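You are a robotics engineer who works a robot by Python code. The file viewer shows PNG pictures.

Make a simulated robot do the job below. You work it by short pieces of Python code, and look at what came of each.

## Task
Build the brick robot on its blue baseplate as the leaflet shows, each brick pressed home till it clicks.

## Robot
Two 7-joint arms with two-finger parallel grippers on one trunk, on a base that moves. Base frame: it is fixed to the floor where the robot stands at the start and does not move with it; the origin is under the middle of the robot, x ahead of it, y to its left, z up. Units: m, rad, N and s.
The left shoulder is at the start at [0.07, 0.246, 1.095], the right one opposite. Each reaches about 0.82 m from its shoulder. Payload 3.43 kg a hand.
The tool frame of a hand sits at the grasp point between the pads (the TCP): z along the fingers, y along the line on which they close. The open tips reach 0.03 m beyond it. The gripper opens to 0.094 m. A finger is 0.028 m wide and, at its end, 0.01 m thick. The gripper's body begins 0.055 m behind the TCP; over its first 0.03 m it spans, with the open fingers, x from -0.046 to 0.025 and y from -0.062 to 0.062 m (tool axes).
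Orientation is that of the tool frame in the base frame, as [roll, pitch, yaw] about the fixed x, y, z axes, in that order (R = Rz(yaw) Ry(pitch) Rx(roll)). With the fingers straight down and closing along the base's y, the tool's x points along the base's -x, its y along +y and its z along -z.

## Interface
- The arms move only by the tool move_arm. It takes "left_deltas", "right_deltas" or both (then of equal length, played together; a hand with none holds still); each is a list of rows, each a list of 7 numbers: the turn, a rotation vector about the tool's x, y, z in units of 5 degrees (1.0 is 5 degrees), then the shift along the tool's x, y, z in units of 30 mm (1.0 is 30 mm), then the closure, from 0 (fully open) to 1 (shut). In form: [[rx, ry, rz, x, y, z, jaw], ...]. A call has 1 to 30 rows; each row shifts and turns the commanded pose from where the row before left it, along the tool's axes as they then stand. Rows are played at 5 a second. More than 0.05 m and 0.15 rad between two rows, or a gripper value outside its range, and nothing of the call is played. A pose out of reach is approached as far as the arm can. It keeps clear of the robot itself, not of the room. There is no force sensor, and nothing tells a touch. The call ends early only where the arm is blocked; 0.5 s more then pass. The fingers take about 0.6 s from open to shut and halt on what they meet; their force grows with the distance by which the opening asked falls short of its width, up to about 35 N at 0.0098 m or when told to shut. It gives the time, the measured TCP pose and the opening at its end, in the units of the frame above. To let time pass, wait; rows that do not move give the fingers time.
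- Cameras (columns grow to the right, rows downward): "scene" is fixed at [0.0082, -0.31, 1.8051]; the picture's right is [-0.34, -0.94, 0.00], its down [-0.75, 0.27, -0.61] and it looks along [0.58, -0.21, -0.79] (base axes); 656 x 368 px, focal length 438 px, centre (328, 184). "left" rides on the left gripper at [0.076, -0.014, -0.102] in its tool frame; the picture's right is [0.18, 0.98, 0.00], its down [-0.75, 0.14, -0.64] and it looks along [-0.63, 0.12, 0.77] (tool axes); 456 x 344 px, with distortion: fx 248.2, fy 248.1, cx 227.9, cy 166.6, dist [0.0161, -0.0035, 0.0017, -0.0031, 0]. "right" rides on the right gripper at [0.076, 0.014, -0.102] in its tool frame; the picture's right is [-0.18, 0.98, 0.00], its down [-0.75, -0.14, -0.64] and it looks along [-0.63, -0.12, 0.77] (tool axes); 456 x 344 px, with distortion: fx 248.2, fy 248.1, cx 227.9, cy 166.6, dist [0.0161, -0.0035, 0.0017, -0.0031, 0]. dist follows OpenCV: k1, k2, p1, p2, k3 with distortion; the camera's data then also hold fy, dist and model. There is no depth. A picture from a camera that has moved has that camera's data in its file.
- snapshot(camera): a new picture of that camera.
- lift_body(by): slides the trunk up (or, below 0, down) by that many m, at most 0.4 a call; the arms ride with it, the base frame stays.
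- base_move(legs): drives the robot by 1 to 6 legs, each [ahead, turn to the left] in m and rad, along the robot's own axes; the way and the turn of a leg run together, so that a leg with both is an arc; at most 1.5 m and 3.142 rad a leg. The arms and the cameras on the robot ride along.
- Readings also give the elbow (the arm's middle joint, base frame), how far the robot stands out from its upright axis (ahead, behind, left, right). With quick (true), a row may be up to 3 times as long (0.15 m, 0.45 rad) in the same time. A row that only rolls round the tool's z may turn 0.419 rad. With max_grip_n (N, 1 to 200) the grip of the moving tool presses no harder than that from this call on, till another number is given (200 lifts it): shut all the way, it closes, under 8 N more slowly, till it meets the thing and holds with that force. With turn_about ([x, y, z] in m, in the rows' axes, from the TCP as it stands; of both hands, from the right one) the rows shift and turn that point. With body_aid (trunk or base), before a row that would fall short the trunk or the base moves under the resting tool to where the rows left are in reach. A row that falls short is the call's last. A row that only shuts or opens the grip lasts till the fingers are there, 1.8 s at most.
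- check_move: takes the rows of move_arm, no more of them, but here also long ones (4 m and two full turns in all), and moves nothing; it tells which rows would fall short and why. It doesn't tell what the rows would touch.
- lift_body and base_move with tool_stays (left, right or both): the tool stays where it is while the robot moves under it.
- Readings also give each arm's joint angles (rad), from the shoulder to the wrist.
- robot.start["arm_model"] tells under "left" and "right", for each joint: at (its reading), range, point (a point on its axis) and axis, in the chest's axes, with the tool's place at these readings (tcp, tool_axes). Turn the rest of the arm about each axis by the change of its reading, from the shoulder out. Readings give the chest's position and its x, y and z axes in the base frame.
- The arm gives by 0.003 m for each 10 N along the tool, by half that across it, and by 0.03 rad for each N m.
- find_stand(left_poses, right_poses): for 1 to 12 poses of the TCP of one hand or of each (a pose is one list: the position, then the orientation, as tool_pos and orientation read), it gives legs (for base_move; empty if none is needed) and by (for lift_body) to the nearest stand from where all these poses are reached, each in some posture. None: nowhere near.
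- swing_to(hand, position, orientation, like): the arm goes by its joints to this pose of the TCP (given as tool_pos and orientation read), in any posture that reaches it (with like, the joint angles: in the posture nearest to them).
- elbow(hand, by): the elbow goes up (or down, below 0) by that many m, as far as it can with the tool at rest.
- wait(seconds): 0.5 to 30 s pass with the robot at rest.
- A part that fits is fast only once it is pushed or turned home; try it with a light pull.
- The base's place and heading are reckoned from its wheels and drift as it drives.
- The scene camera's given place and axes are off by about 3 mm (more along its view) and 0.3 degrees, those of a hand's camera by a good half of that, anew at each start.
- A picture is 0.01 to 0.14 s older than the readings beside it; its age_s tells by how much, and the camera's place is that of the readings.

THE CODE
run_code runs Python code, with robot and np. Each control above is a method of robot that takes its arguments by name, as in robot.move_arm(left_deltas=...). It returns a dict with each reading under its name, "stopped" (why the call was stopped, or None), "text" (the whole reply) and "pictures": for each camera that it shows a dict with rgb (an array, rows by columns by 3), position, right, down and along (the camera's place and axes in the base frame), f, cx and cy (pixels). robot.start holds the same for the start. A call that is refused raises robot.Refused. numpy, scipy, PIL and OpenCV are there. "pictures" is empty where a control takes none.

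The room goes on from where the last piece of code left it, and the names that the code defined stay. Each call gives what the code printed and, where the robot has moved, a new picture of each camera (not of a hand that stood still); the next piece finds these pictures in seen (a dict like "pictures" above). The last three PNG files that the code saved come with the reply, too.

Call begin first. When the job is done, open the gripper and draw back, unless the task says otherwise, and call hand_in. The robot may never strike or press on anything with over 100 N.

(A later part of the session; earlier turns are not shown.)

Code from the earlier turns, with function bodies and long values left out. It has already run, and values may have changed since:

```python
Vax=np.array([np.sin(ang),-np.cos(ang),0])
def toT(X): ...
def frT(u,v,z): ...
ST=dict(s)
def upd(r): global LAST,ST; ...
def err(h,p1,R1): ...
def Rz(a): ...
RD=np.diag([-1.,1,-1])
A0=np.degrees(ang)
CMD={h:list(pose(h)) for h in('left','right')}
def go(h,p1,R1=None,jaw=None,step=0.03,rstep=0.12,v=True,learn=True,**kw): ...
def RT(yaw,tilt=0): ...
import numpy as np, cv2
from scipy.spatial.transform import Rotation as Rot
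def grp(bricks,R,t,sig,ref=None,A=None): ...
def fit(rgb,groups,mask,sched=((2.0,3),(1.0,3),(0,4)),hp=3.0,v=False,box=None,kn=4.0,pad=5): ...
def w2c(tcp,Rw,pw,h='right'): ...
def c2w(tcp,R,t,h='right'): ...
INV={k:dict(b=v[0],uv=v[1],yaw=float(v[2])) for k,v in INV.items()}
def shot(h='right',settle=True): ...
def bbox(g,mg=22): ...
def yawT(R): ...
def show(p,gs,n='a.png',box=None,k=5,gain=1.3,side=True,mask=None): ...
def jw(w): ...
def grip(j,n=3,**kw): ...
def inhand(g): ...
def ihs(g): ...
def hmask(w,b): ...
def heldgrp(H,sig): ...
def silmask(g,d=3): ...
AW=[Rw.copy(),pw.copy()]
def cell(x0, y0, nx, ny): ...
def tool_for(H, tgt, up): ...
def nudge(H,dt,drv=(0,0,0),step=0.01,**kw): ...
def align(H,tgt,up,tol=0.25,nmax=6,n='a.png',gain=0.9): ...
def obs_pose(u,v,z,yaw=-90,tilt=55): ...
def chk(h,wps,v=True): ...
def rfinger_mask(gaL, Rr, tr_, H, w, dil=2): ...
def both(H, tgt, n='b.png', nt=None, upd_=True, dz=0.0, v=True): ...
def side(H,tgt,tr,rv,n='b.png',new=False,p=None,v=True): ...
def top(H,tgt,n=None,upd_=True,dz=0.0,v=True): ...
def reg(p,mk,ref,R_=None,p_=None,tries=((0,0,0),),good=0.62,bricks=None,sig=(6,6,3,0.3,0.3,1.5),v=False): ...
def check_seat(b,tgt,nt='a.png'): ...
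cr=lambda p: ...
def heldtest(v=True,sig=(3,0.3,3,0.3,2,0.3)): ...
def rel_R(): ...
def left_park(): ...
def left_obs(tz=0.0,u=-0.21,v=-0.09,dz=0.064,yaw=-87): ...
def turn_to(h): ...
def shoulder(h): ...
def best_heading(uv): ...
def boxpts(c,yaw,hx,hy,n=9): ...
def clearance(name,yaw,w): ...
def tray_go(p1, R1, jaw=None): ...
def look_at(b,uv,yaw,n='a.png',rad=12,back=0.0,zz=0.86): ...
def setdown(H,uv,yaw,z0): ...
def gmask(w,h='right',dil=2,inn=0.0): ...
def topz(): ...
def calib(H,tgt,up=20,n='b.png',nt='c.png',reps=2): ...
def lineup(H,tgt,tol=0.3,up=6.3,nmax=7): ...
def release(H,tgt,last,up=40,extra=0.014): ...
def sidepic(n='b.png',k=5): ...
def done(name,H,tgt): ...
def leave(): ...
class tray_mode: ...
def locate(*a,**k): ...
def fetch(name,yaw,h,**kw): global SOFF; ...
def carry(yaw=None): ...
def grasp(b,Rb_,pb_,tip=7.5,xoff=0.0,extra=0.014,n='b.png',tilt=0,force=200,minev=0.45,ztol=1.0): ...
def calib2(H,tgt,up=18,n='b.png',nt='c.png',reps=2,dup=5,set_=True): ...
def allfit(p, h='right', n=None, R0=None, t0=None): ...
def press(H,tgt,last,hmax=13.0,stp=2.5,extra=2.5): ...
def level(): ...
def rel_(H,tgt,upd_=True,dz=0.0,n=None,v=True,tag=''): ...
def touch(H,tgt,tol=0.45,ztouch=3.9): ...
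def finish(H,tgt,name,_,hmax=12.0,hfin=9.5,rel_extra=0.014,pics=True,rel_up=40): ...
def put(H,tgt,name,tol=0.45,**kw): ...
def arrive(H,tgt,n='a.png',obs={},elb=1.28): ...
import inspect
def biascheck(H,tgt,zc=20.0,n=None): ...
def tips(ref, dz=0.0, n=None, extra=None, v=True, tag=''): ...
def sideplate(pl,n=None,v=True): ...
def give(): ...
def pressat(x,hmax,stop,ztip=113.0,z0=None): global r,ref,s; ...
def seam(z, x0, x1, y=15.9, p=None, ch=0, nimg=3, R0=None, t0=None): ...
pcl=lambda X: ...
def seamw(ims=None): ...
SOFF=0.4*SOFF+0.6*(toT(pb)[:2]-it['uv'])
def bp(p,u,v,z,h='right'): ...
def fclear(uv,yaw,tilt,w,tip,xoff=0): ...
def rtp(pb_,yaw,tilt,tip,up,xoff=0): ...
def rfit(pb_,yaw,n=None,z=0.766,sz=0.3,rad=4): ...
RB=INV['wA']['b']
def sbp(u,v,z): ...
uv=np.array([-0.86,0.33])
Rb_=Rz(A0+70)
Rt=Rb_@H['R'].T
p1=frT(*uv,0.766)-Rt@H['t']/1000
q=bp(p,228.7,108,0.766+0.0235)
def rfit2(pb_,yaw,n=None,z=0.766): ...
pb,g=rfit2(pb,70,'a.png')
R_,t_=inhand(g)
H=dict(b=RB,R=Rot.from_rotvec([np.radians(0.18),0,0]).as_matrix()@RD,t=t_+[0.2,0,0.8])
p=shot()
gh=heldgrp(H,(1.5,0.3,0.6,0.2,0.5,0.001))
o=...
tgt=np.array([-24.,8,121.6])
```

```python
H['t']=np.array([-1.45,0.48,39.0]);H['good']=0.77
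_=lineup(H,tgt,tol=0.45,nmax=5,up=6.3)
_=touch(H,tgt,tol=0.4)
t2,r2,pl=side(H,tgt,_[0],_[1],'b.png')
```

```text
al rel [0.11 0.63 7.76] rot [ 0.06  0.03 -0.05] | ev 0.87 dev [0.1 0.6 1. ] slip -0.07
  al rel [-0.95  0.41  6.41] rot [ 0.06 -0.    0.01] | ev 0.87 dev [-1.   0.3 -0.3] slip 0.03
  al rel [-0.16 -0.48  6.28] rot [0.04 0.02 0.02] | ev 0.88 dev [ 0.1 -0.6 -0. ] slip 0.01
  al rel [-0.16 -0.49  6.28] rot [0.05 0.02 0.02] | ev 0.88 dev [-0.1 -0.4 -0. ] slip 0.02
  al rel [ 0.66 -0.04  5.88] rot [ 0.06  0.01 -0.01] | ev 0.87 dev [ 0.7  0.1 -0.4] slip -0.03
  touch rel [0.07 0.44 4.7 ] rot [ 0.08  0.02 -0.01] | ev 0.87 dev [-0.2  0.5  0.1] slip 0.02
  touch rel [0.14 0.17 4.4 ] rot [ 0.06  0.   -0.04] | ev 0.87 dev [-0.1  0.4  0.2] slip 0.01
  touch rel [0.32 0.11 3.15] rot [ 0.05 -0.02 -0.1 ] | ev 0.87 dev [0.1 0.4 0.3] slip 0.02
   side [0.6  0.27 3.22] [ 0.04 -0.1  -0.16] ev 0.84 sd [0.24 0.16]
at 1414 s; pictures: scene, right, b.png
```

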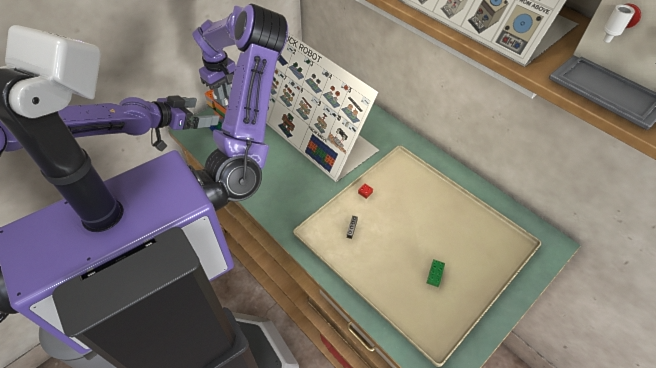

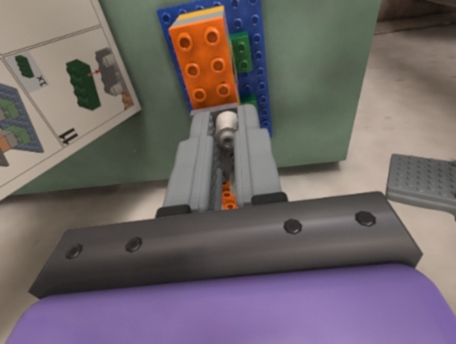

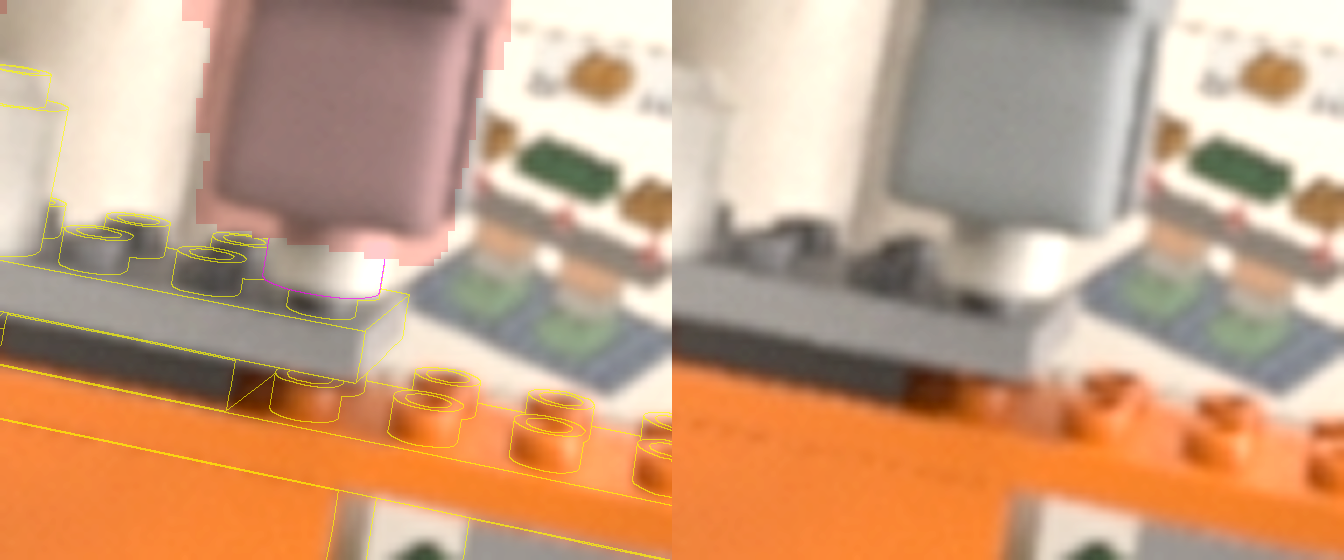

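```python
_=press(H,tgt,_,hmax=5.5,stp=1.6,extra=2.2)
if _[3]:
    if _[2]['dev'][2]<2.3: nudge(H,[0,0,-1.2],step=0.003);_=rel_(H,tgt,upd_=False,dz=2.8,tag='  final')
    side(H,tgt,_[0],_[1],None)
    release(H,tgt,_,extra=0.012,up=40);check_seat(H['b'],tgt,'a.png');sidepic(k=4);done('wB',H,tgt)
```

```text
press rel [0.34 0.07 2.57] rot [ 0.06  0.06 -0.16] | ev 0.87 dev [0.2 0.4 1.4] slip 0.06
  press rel [0.33 0.05 1.66] rot [ 0.11  0.05 -0.13] | ev 0.87 dev [0.1 0.3 2.1] slip 0.04
  press rel [ 0.4   0.06 -0.26] rot [ 0.05  0.02 -0.1 ] | ev 0.87 dev [0.2 0.4 1.7] slip 0.04
  press rel [ 0.38  0.08 -0.28] rot [-0.07 -0.04 -0.1 ] | ev 0.87 dev [0.1 0.5 3.9] slip 0.04
   side [-0.53  0.02  0.37] [ 0.   -0.18 -0.09] ev 0.83 sd [0.17 0.14]
seat: rel [-0.   -0.12  0.24] -> z if x=0: 0.24 rot [ 0.07 -0.05 -0.22] ev 0.85
at 1421 s; pictures: scene, right, a.png, b.png
```

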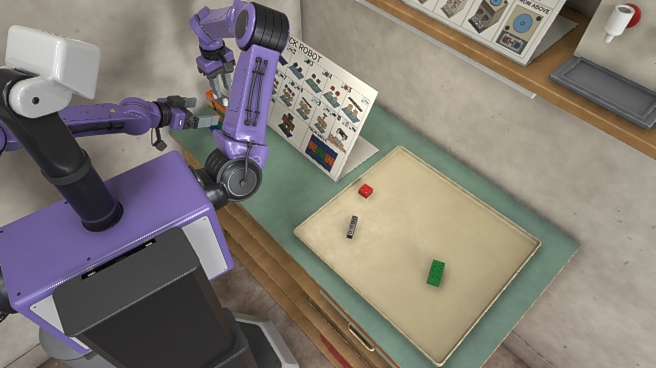

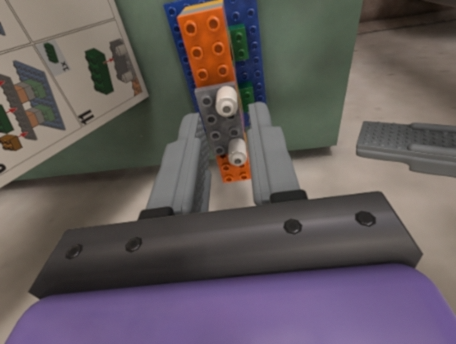

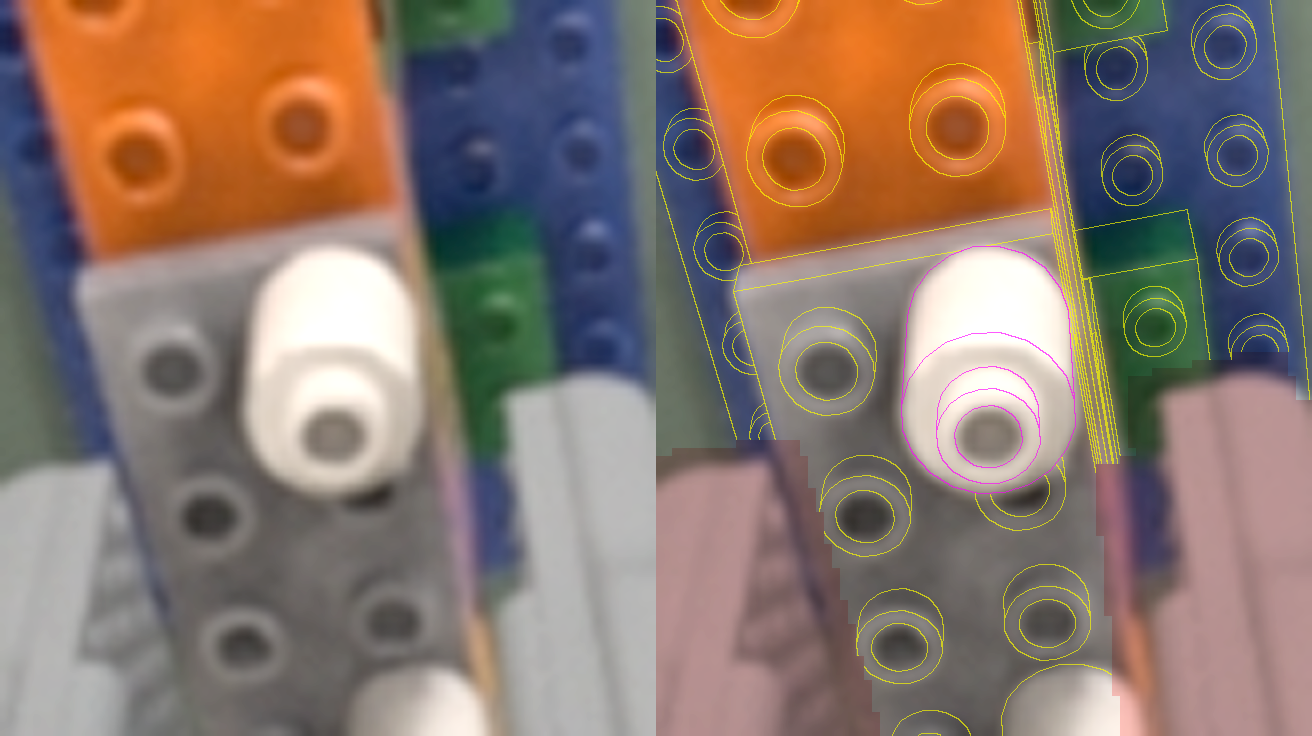

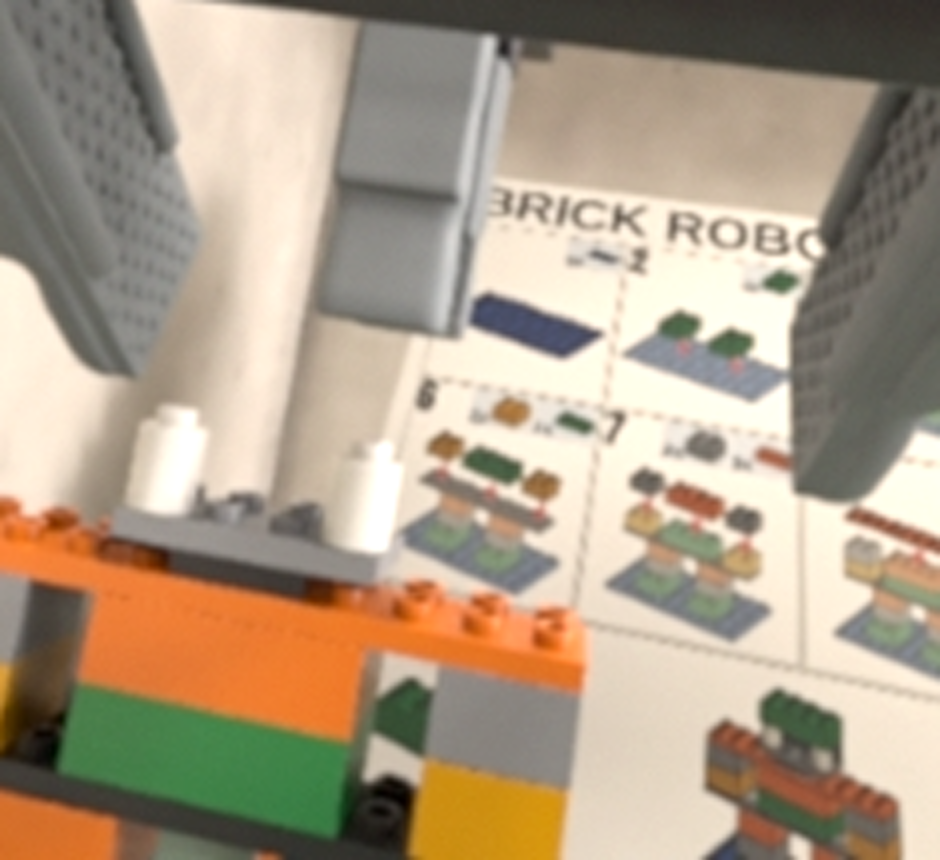

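```python
leave();turn_to(-67);it=INV['k14']
Rb,pb,o=look_at(it['b'],it['uv']+SOFF,-59,rad=12,zz=0.86)
```

```text
left T [-0.204 -0.243  1.   ] err [ 0.5 -2.3 -2. ] [-0.2  -0.21  0.02] elbow [-0.27 -0.72  1.16] q [ 1.92  0.8   1.21  2.17 -1.11 -0.36 -0.16]
base [-0.622 -0.346] hd -66.1
right T [-0.724  0.151  0.86 ] err [ 0.9 -2.   0.1] [0.15 0.59 0.5 ] elbow [-1.02  0.    1.  ] q [0.54 1.17 2.55 2.15 0.51 2.18 3.02]
seen [-0.7216  0.1498  0.766 ] yaw -59.9 ev 0.43 shift [ 0.0024 -0.0016]
at 1436 s; pictures: scene, right, left, a.png
```

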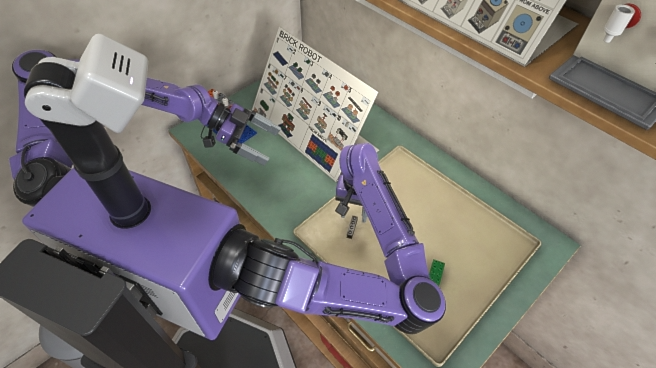

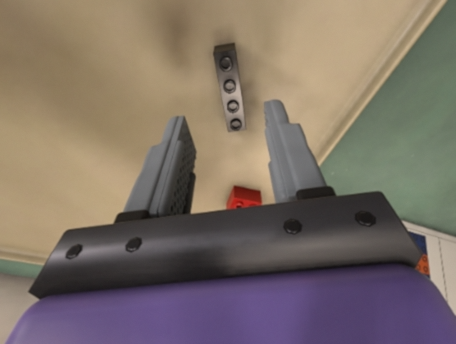

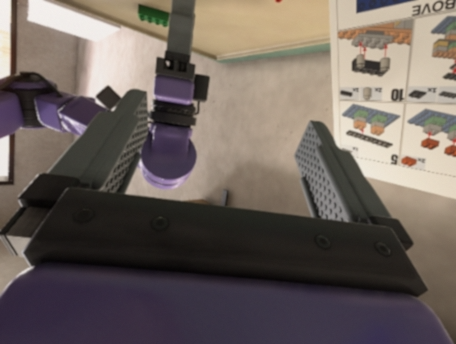

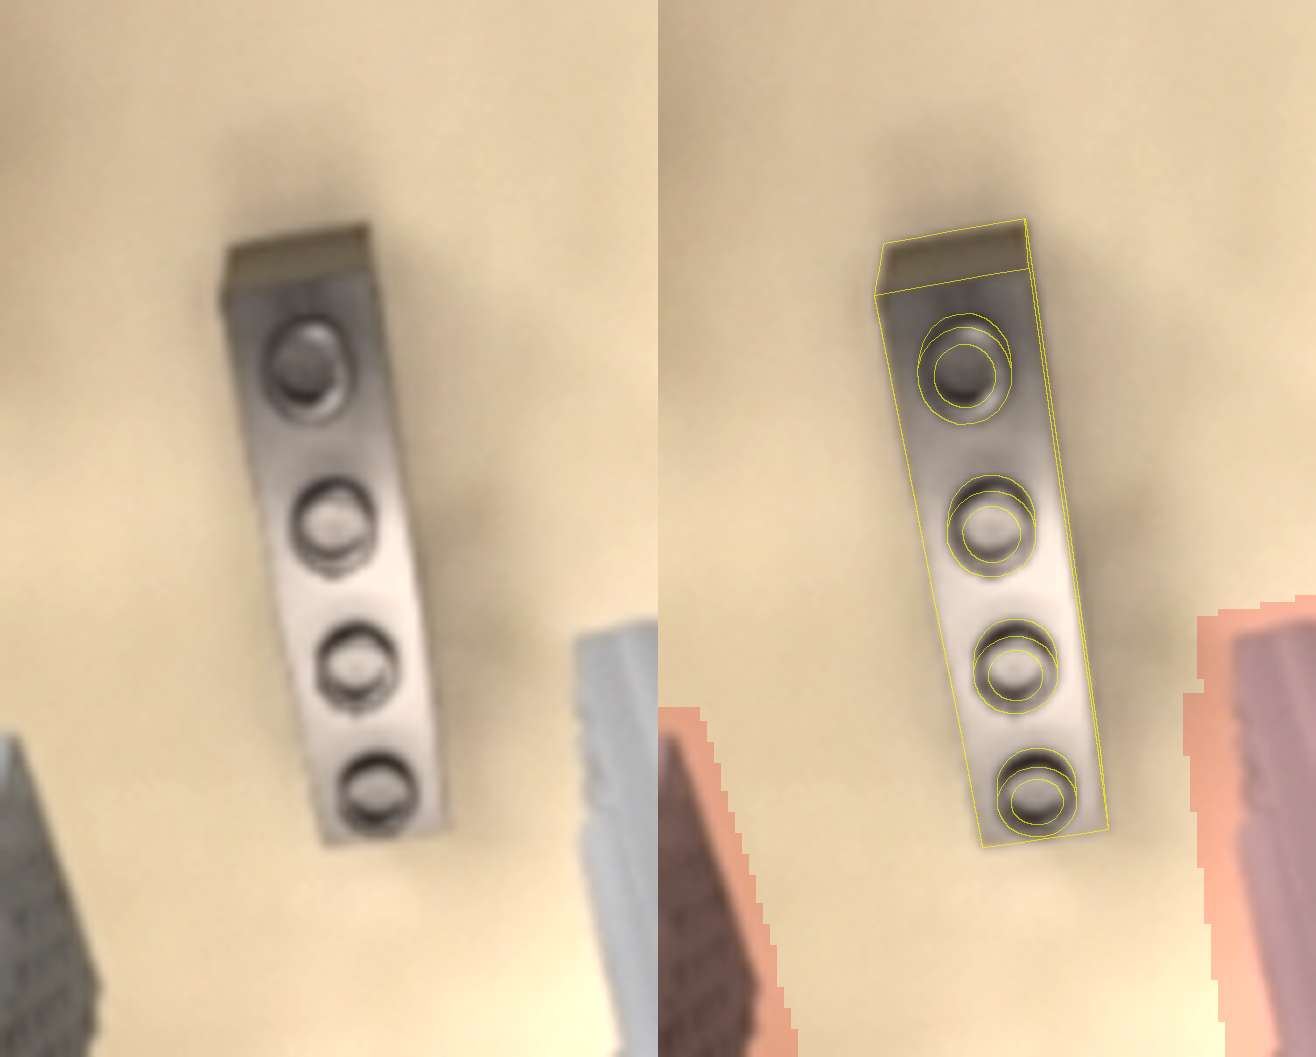

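```python
print(ST["right joints allow a turn about the tool's z of"])
p0=np.r_[pb[:2],0.88]
assert chk('right',[(p0,RT(0)),(p0,RT(60)),(p0,RT(120)),(p0-[0,0,0.075],RT(120))])
for y_ in (0,60,120): go('right',p0,RT(y_),v=(y_==120),rstep=0.14)
Rb,pb,o=look_at(it['b'],toT(pb)[:2],120,rad=6,zz=0.86,n=None)
src=inspect.getsource(grasp).replace("abs(t_[0]-xoff)<1.5+","abs(t_[0]-xoff)<xtol+").replace("ztol=1.0):","ztol=1.0,xtol=1.5):").replace("range(3)","range(5)");exec(src)
H=grasp(it['b'],Rb,pb,n='b.png',extra=0.012,tip=9.5,minev=0.15,xtol=0.5,force=200)
```

```text
[0.0, -6.283]
16 every row is in reach
right T [-0.722  0.15   0.88 ] err [-0.   1.3 -0.1] [ 0.17 -0.12  0.1 ] elbow [-1.03  0.02  1.07] q [1.17 1.34 1.92 2.19 0.85 1.93 0.1 ]
right T [-0.722  0.15   0.86 ] err [ 0.4 -0.  -1.5] [ 0.09 -0.13 -0.08] elbow [-1.03  0.02  1.07] q [1.14 1.33 1.89 2.17 0.84 1.87 0.13]
seen [-0.721   0.1514  0.7666] yaw 120.3 ev 0.64 shift [0.0006 0.0016]
before grip [-0.07 -0.09 39.16] [-0.13  0.12 -0.38] ev 0.44 T [-0.7223  0.1498  0.7668]
held [-0.14  0.49 39.52] [-0.08 -0.08  0.06] ev 0.73 w 0.0145
at 1453 s; pictures: scene, right, a.png, b.png
```

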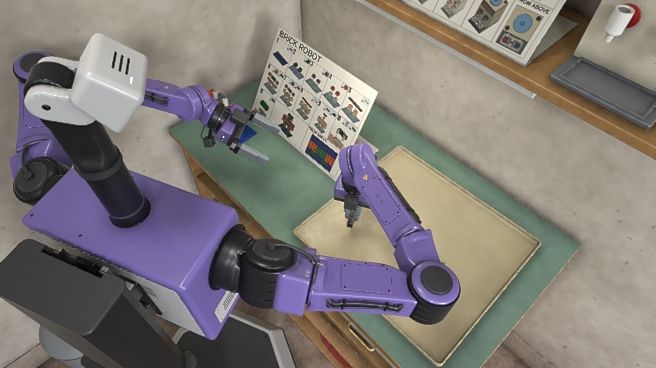

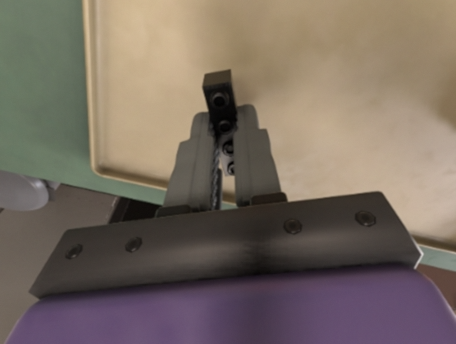

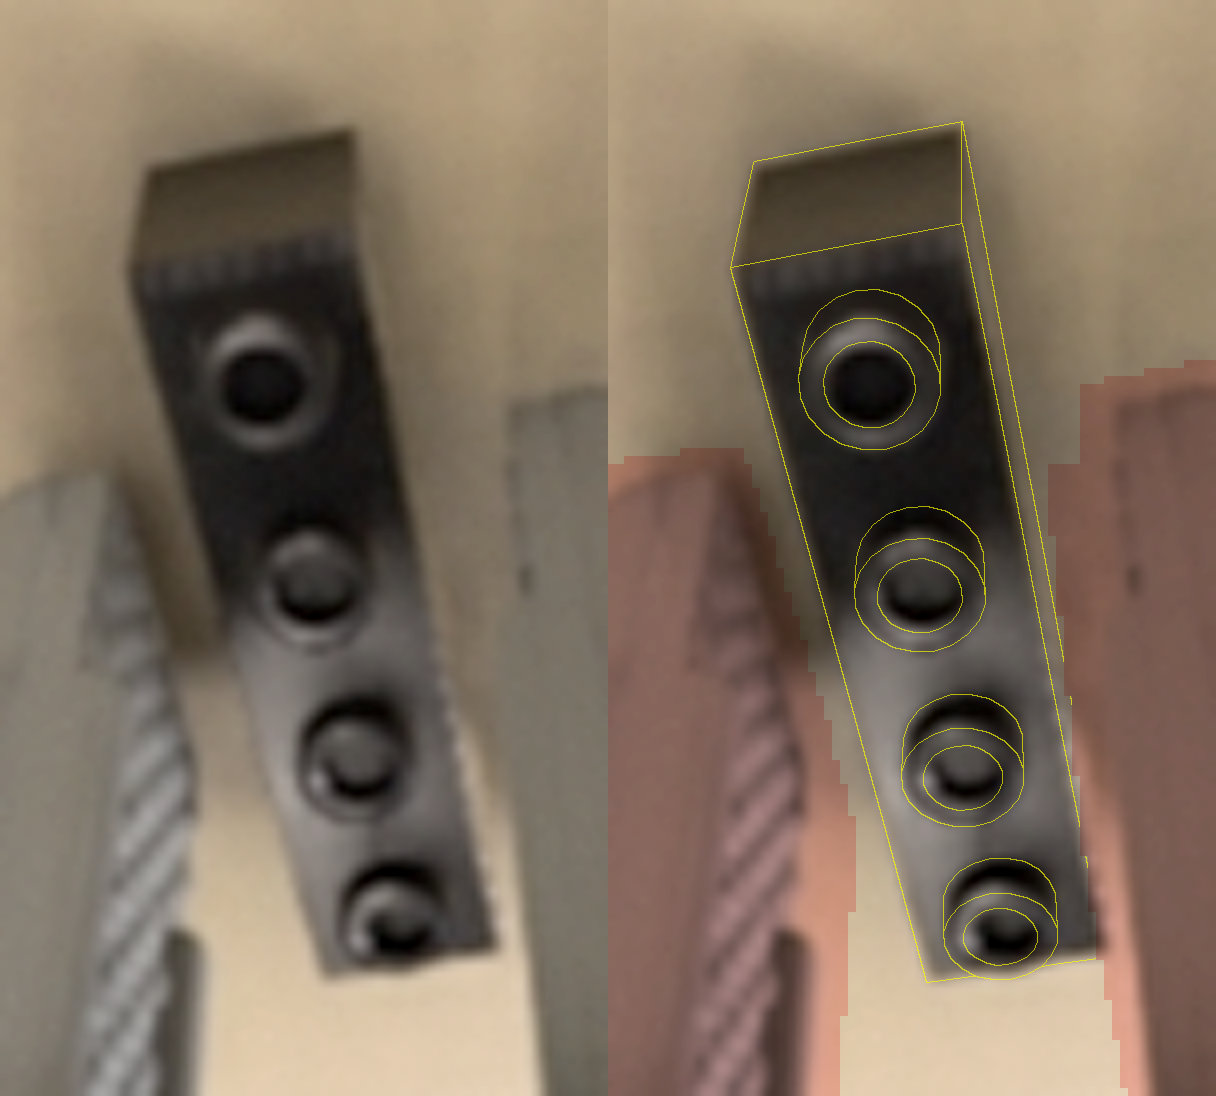

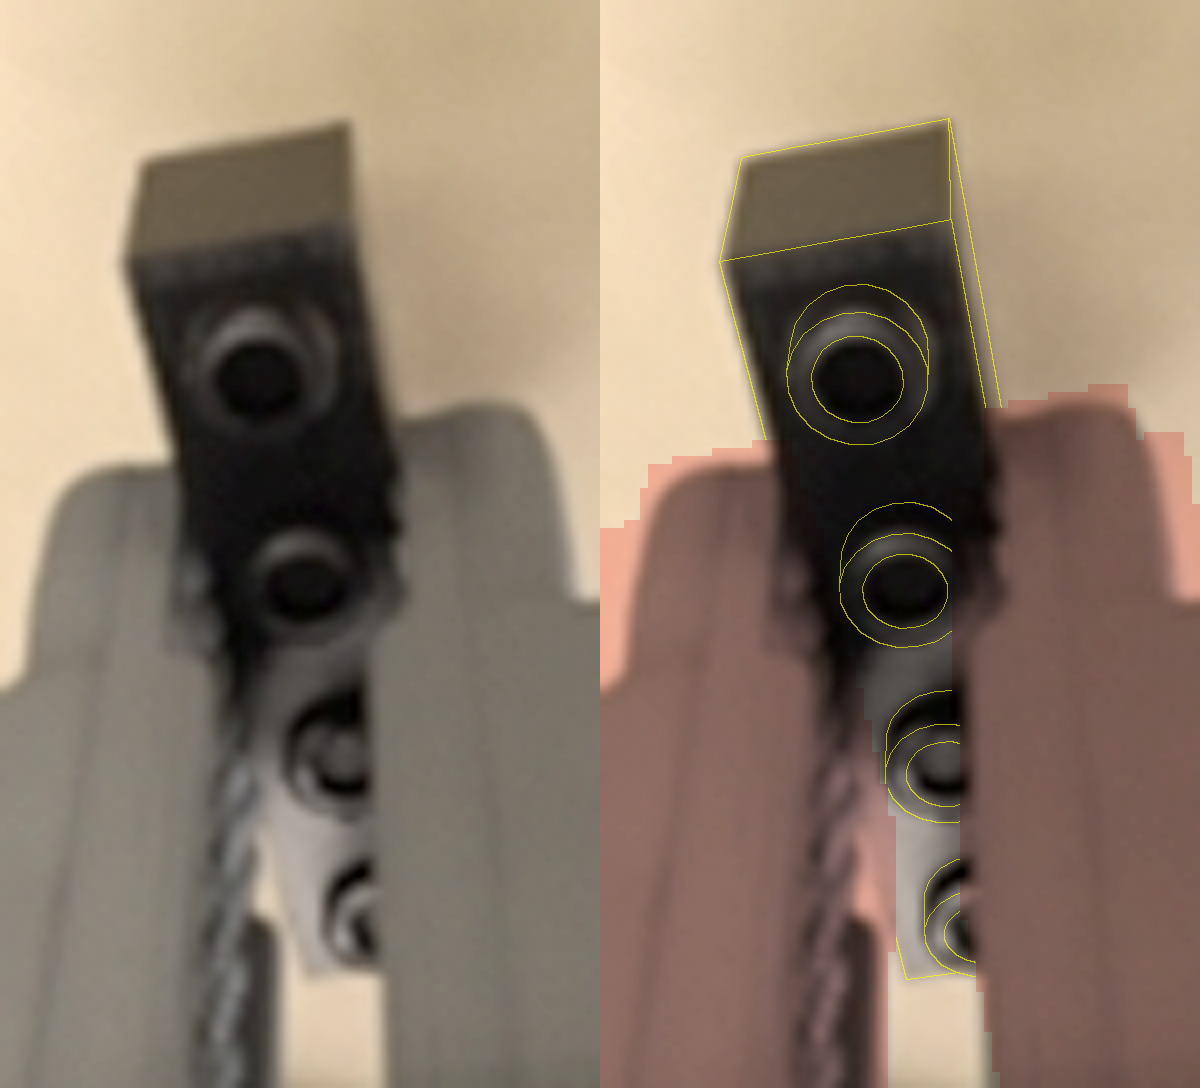

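```python
tgt=np.array([0.,-8,121.6]);H['good']=0.78
carry();turn_to(-9)
p1,R1=tool_for(H,np.array([-30.,-8,121.6]),19.2+55)
print(chk('right',[(p1+[0,0,0.02],R1),(p1,R1),tool_for(H,tgt,30),tool_for(H,tgt,0)]))
```

```text
right T [-0.823  0.137  1.   ] err [-1.6 -0.1  0.5] [-0.23 -0.33  0.19] elbow [-1.08 -0.06  1.11] q [1.4  1.68 2.03 2.24 0.97 2.23 2.77]
base [-0.617 -0.346] hd -8.0
5 every row is in reach
True
at 1463 s; pictures: scene, right, left
```

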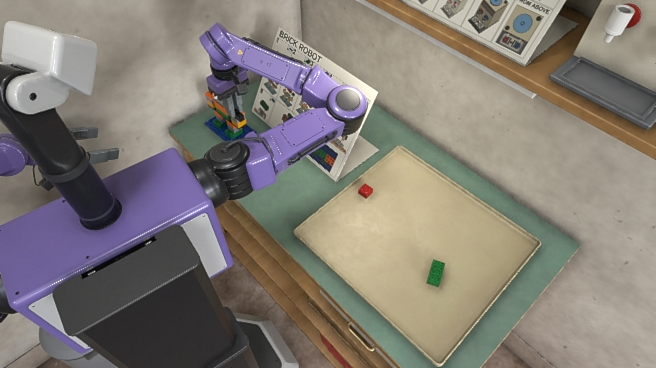

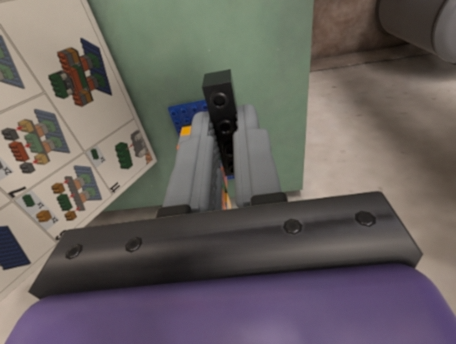

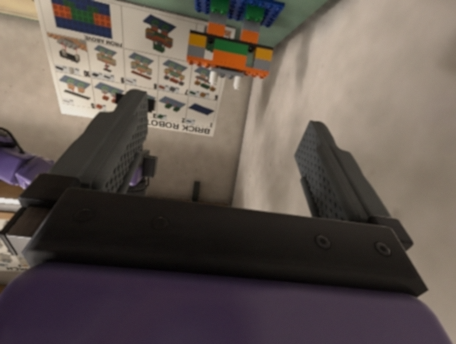

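```python
def arrive2(H,tgt,n='a.png',obs={},elb=1.28):
    up=max(topz()-tgt[2],0)
    p1,R1=tool_for(H,tgt*[0,1,1]+[max(min(tgt[0],10)-30,-64),0,0],up+55)
    go('right',np.r_[p1[:2],max(p1[2]+0.02,0.93)],R1,v=False)
    if ST['right_elbow'][2]<elb-0.03: upd(robot.elbow(hand='right',by=float(elb-ST['right_elbow'][2])))
    go('right',p1,R1)
    p=shot();mk=hmask(0,H['b'])&silmask(heldgrp(H,[0]*6));level();g,o=reg(p,mk,[0,0,topz()/2],good=0.82,sig=(6,6,3,0.1,0.1,1.5))
    R_,p_=c2w(p['cmd'],g['R'],g['t']);print('reg shift',((p_-AW[1])*1000).round(1),'T',toT(p_).round(3),'yaw',round(yawT(R_),2),'ev',round(o['ev'],2))
    if n: show(p,[g],n,mask=mk,side=False)
    if o['ev']<0.6: show(p,[g],'a.png',mask=mk,side=False);raise RuntimeError('poor registration')
    AW[0],AW[1]=R_,p_
    left_obs(tgt[2],**obs)
arrive2(H,tgt,n='a.png',obs=dict(dz=0.055,u=-0.2))
go('right',*tool_for(H,tgt,45),v=False)
calib(H,tgt,up=36)
```

```text
right T [-0.198  0.148  1.001] err [1.8 0.1 2.3] [-0.31 -0.14 -0.08] elbow [-0.52  0.14  1.26] q [2.8  0.89 0.17 1.67 1.73 1.55 2.71]
reg shift [-2.4  7.   3.3] T [-0.168  0.132  0.768] yaw 2.77 ev 0.85
left T [-0.172  0.017  0.96 ] err [ 0.4  1.3 -0.2] [0.   0.02 0.1 ] elbow [-0.25 -0.47  1.12] q [ 1.68 -0.14  1.31  1.22 -1.12 -0.36 -0.1 ]
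 rel [-2.27  1.78 36.16] rot [0.4  0.09 0.14] | ev 0.87 dev [-2.1  1.7  0.2] slip 0
calib: inhand [-0.27  0.54 39.85] [ 0.01  0.15 -0.08] ev 0.8 | top [-2.14  1.83 35.83] [0.31 0.31 0.28] side [-1.99  1.85 36.79] 0.07 ev 0.74 lam -0.64 res [0.53 0.32]
 rel [ 0.26  0.09 30.2 ] rot [ 0.19 -0.11 -0.17] | ev 0.86 dev [-0.1  0.3 -0.5] slip 0
calib: inhand [-0.28  0.65 39.78] [-0.03  0.03 -0.13] ev 0.77 | top [ 0.41  0.26 29.94] [ 0.14 -0.    0.02] side [ 0.76  0.18 30.91] -0.3 ev 0.75 lam -0.56 res [0.69 0.41]
in-hand [ 0.01  0.65 39.34]
at 1476 s; pictures: scene, right, left, a.png, b.png, c.png
```

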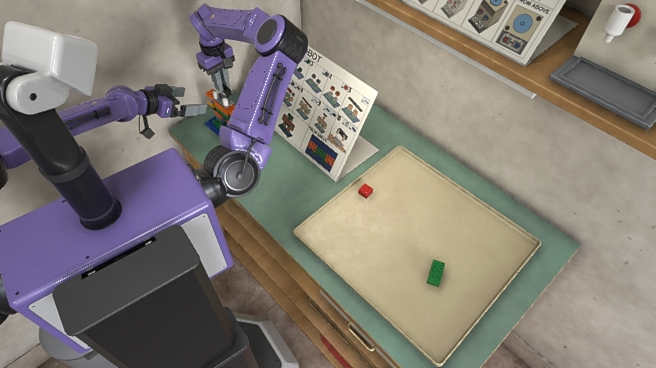

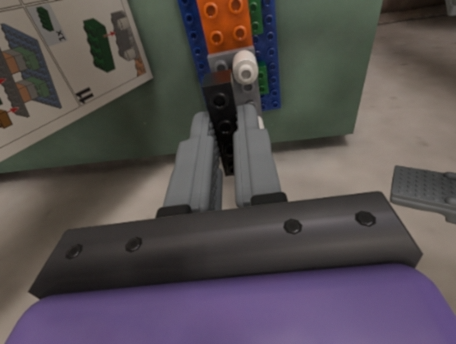

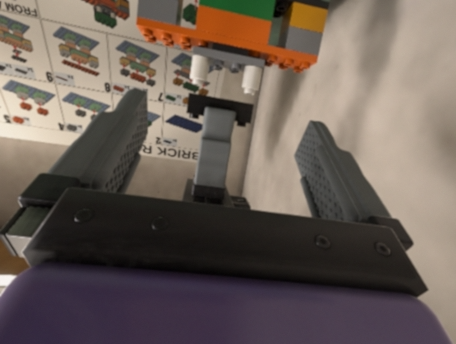

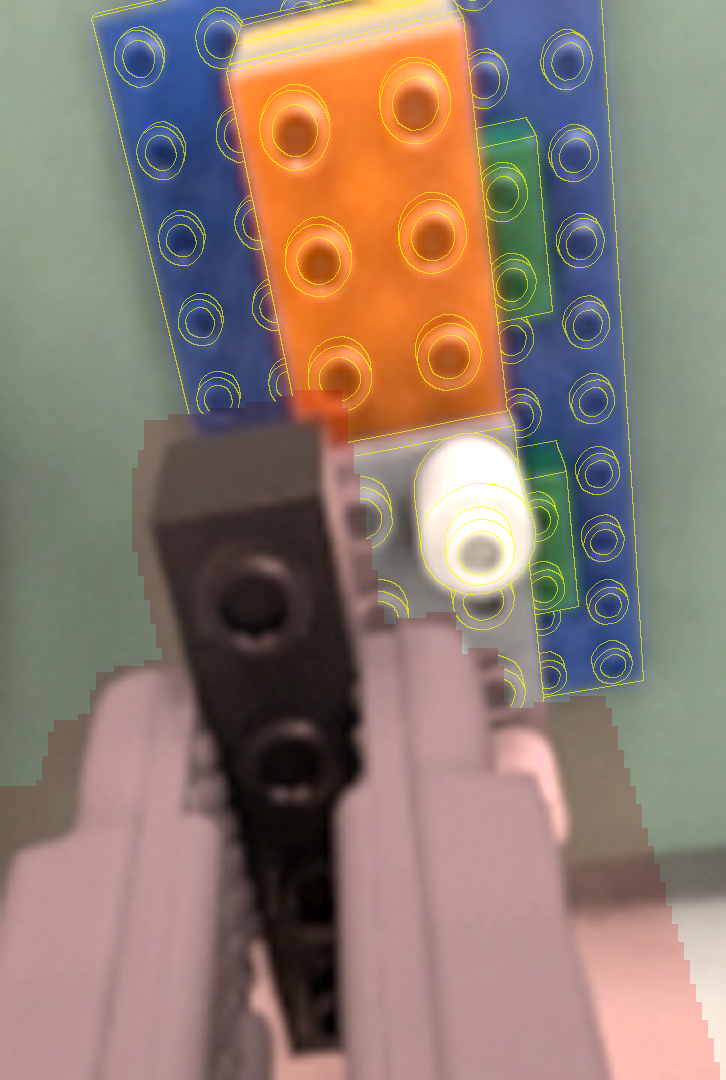

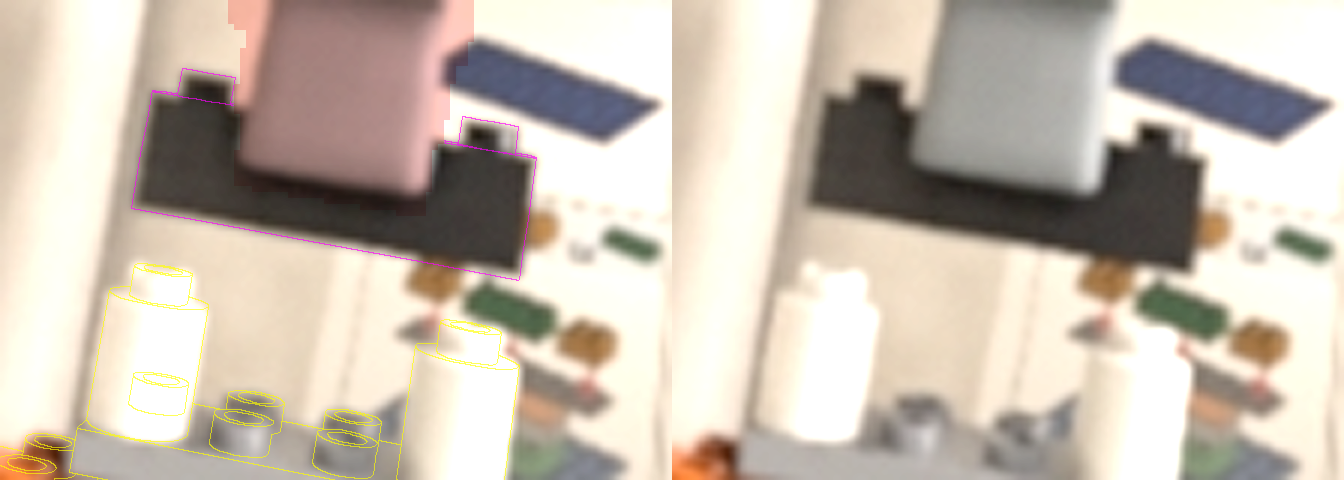

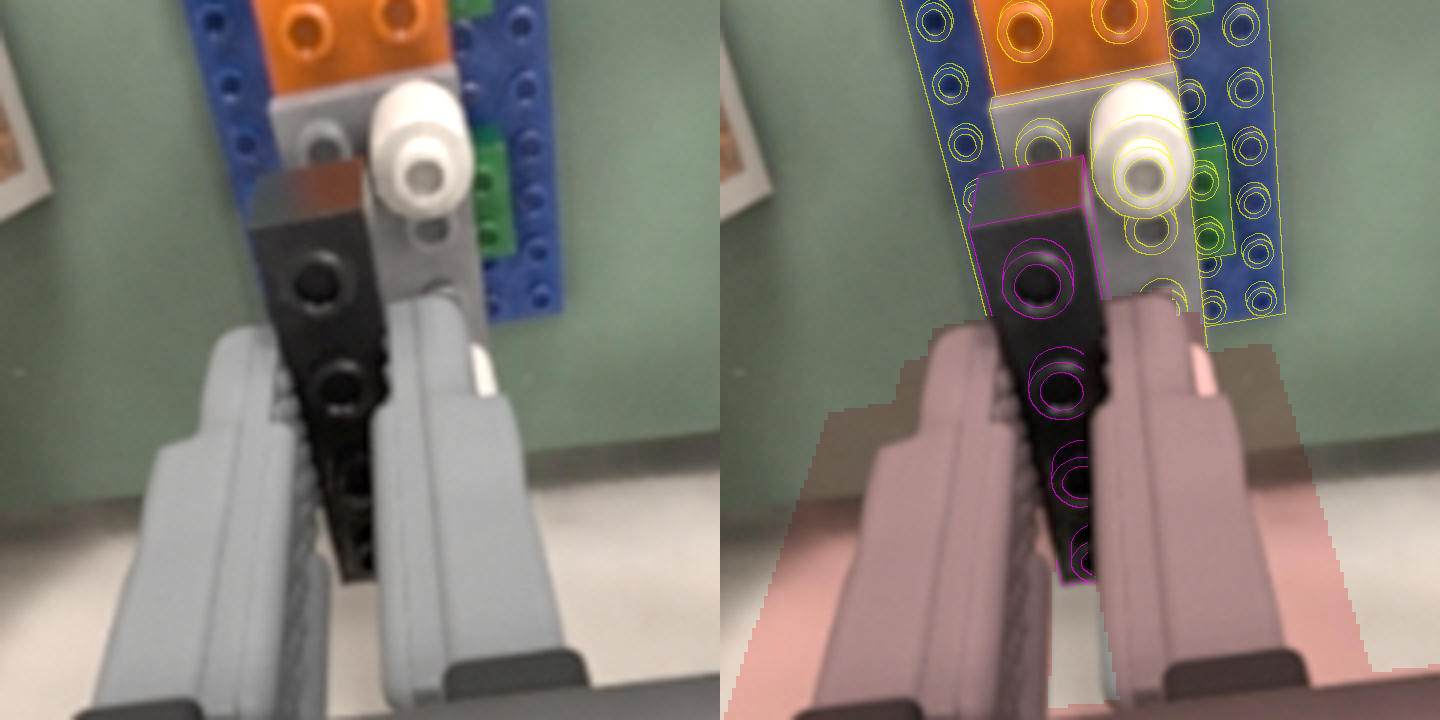

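```python
H['t']=np.array([-0.1,0.55,39.3]);H['good']=0.78
def goto_rel(want,tol=(0.6,0.8,1.5),nmax=4,step=0.006):
    global _
    _=rel_(H,tgt,v=False)
    for i in range(nmax):
        e=_[0]-want
        if all(abs(e)<tol) and abs(_[1][2])<0.45: break
        nudge(H,-e*(1 if i==0 else 0.7),[0,0,-0.7*_[1][2]*(abs(_[1][2])>0.3)],step=step);_=rel_(H,tgt,tag='  go')
    return _
goto_rel(np.array([0,-2.5,26]));goto_rel(np.array([0,-2.5,17]))
assert abs(_[0][0])<1.0
goto_rel(np.array([0,-2.5,11.5]),nmax=2)
assert abs(_[0][0])<1.2
goto_rel(np.array([0,-2.0,6.8]),nmax=2,tol=(0.7,1.0,0.9))
side(H,tgt,_[0],_[1],'b.png');rel_(H,tgt,n='a.png');
```

```text
go rel [ 0.33 -1.82 26.03] rot [ 0.13  0.06 -0.06] | ev 0.86 dev [0.3 0.7 0. ] slip 0.15
  go rel [ 0.83 -3.55 16.62] rot [ 0.14  0.06 -0.05] | ev 0.86 dev [ 0.8 -1.  -0.4] slip 0.27
  go rel [ 0.26 -3.07 17.15] rot [ 0.14  0.05 -0.11] | ev 0.86 dev [ 0.  -0.3  0.3] slip 0.29
  go rel [-1.39 -2.6  11.37] rot [0.13 0.09 0.  ] | ev 0.85 dev [-1.4 -0.1 -0.1] slip -0.05
  go rel [-0.62 -2.13 11.07] rot [ 0.13  0.08 -0.07] | ev 0.85 dev [-0.2  0.4 -0.4] slip 0.02
  go rel [ 0.27 -1.68  6.55] rot [ 0.12  0.08 -0.01] | ev 0.85 dev [ 0.3  0.3 -0.2] slip 0.03
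   side [ 1.25 -1.66  7.5 ] [ 0.08 -0.28  0.07] ev 0.73 sd [0.17 0.07]
 rel [ 0.24 -1.67  6.77] rot [ 0.13  0.07 -0.02] | ev 0.85 dev [-0.   0.   0.2] slip 0.08
at 1485 s; pictures: scene, right, b.png, a.png
```

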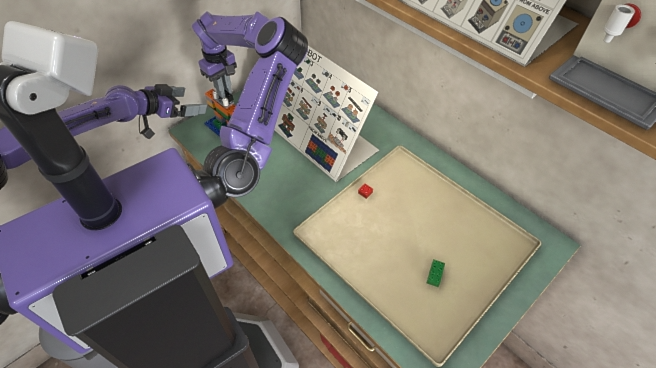

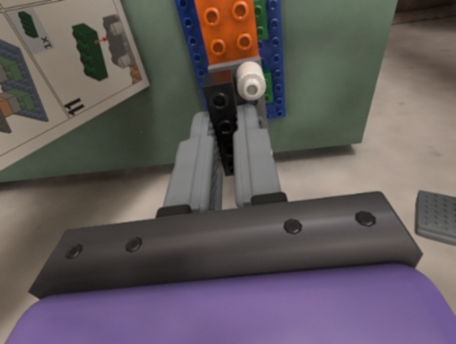

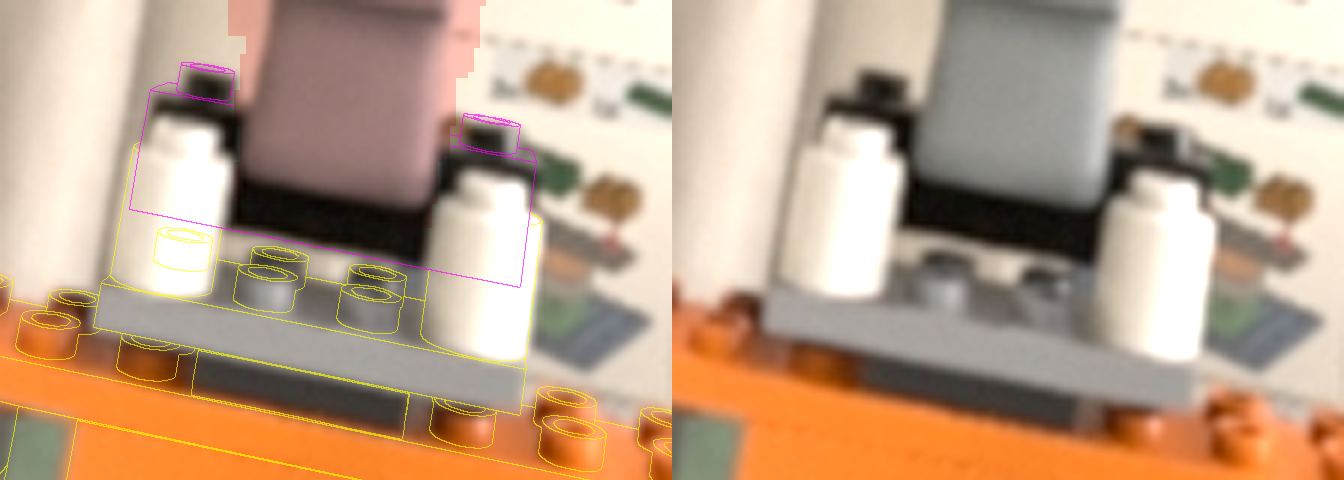

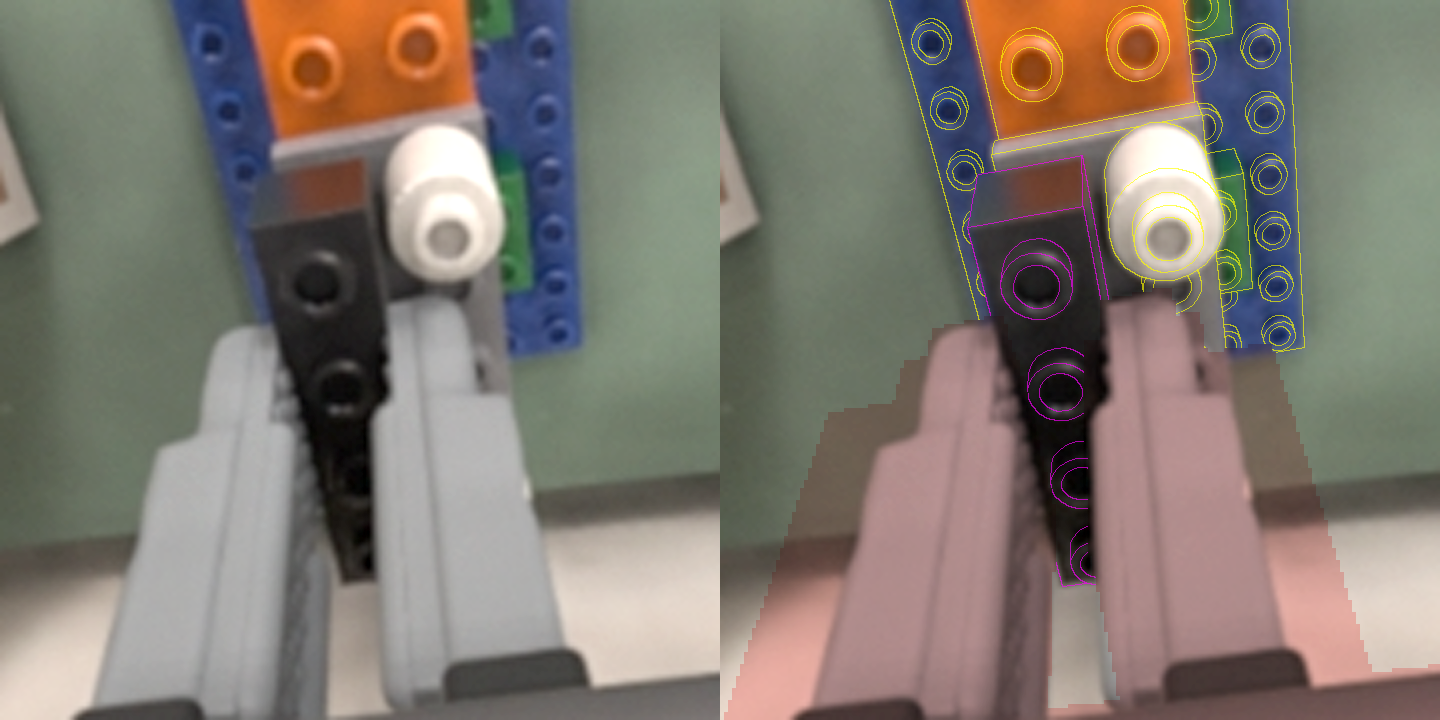

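```python
goto_rel(np.array([0,-0.35,5.8]),nmax=4,tol=(0.45,0.4,0.8),step=0.003)
_=touch(H,tgt,tol=0.45);side(H,tgt,_[0],_[1],'b.png');
```

```text
go rel [ 0.35 -0.46  5.38] rot [ 0.12  0.06 -0.03] | ev 0.86 dev [ 0.3 -0.1 -0.4] slip 0.04
  touch rel [0.17 0.28 3.7 ] rot [0.08 0.01 0.05] | ev 0.87 dev [-0.   0.5  0.8] slip -0.05
   side [0.38 0.1  3.35] [ 0.17  0.46 -0.06] ev 0.74 sd [0.14 0.08]
at 1488 s; pictures: scene, right, b.png
```

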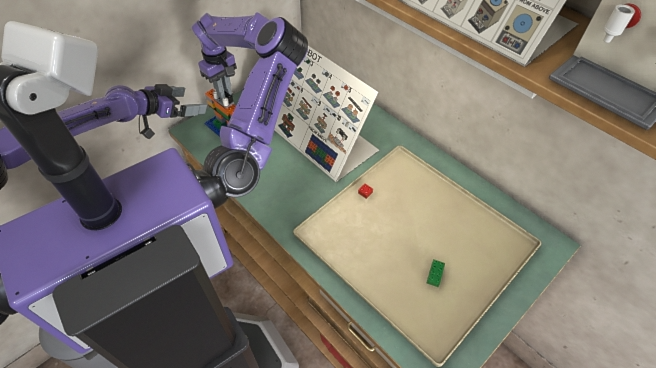

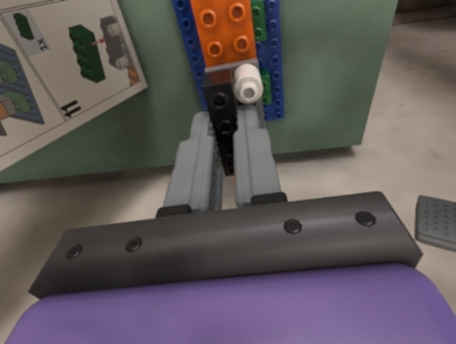

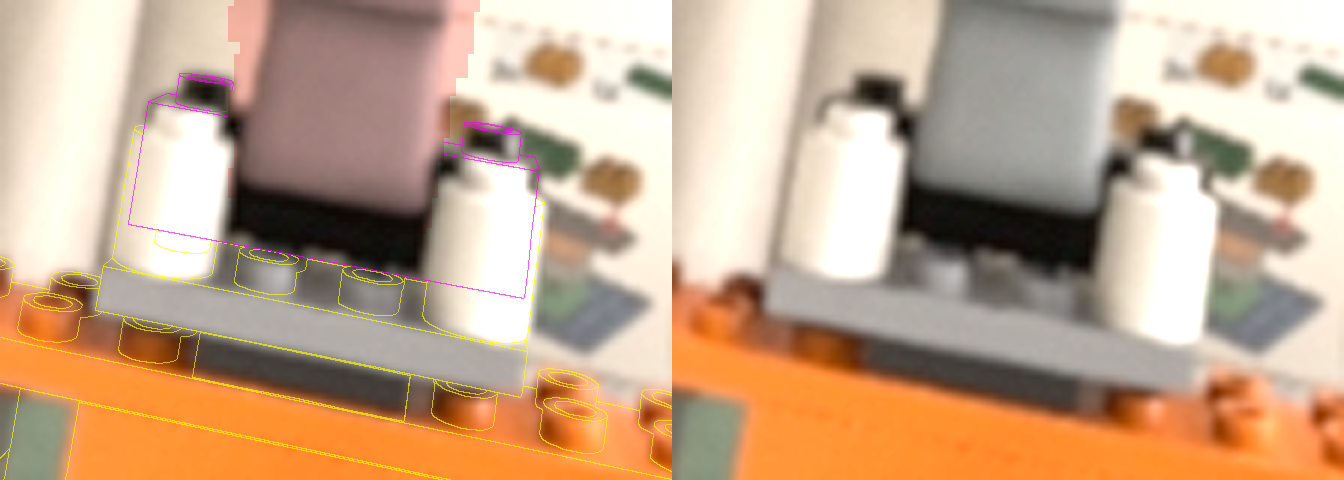

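```python
_=press(H,tgt,_,hmax=11.0,stp=2.2)
if _[3] and _[2]['dev'][2]<8: nudge(H,[0,0,-(8.8-_[2]['dev'][2])],step=0.003);_=rel_(H,tgt,upd_=False,dz=8.8,tag='  final')+(1,)
side(H,tgt,_[0],_[1],'b.png');print(_[3])
```

```text
press rel [0.12 0.23 3.5 ] rot [0.08 0.01 0.02] | ev 0.87 dev [-0.1  0.4  2.8] slip -0.03
  press rel [0.16 0.25 3.03] rot [ 0.01 -0.    0.06] | ev 0.87 dev [-0.   0.5  4.5] slip 0.04
  press rel [0.19 0.29 2.91] rot [-0.06 -0.04  0.09] | ev 0.87 dev [-0.   0.6  6.6] slip 0.03
  press rel [0.13 0.25 0.91] rot [-0.07 -0.06  0.02] | ev 0.87 dev [-0.1  0.5  6.8] slip 0.51
  press rel [0.13 0.29 0.33] rot [-0.18  0.02  0.04] | ev 0.87 dev [-0.   0.6  8.7] slip 0.41
   side [4.59 0.24 1.66] [-0.16 -0.63  0.11] ev 0.76 sd [0.13 0.11]
1
at 1493 s; pictures: scene, right, b.png
```

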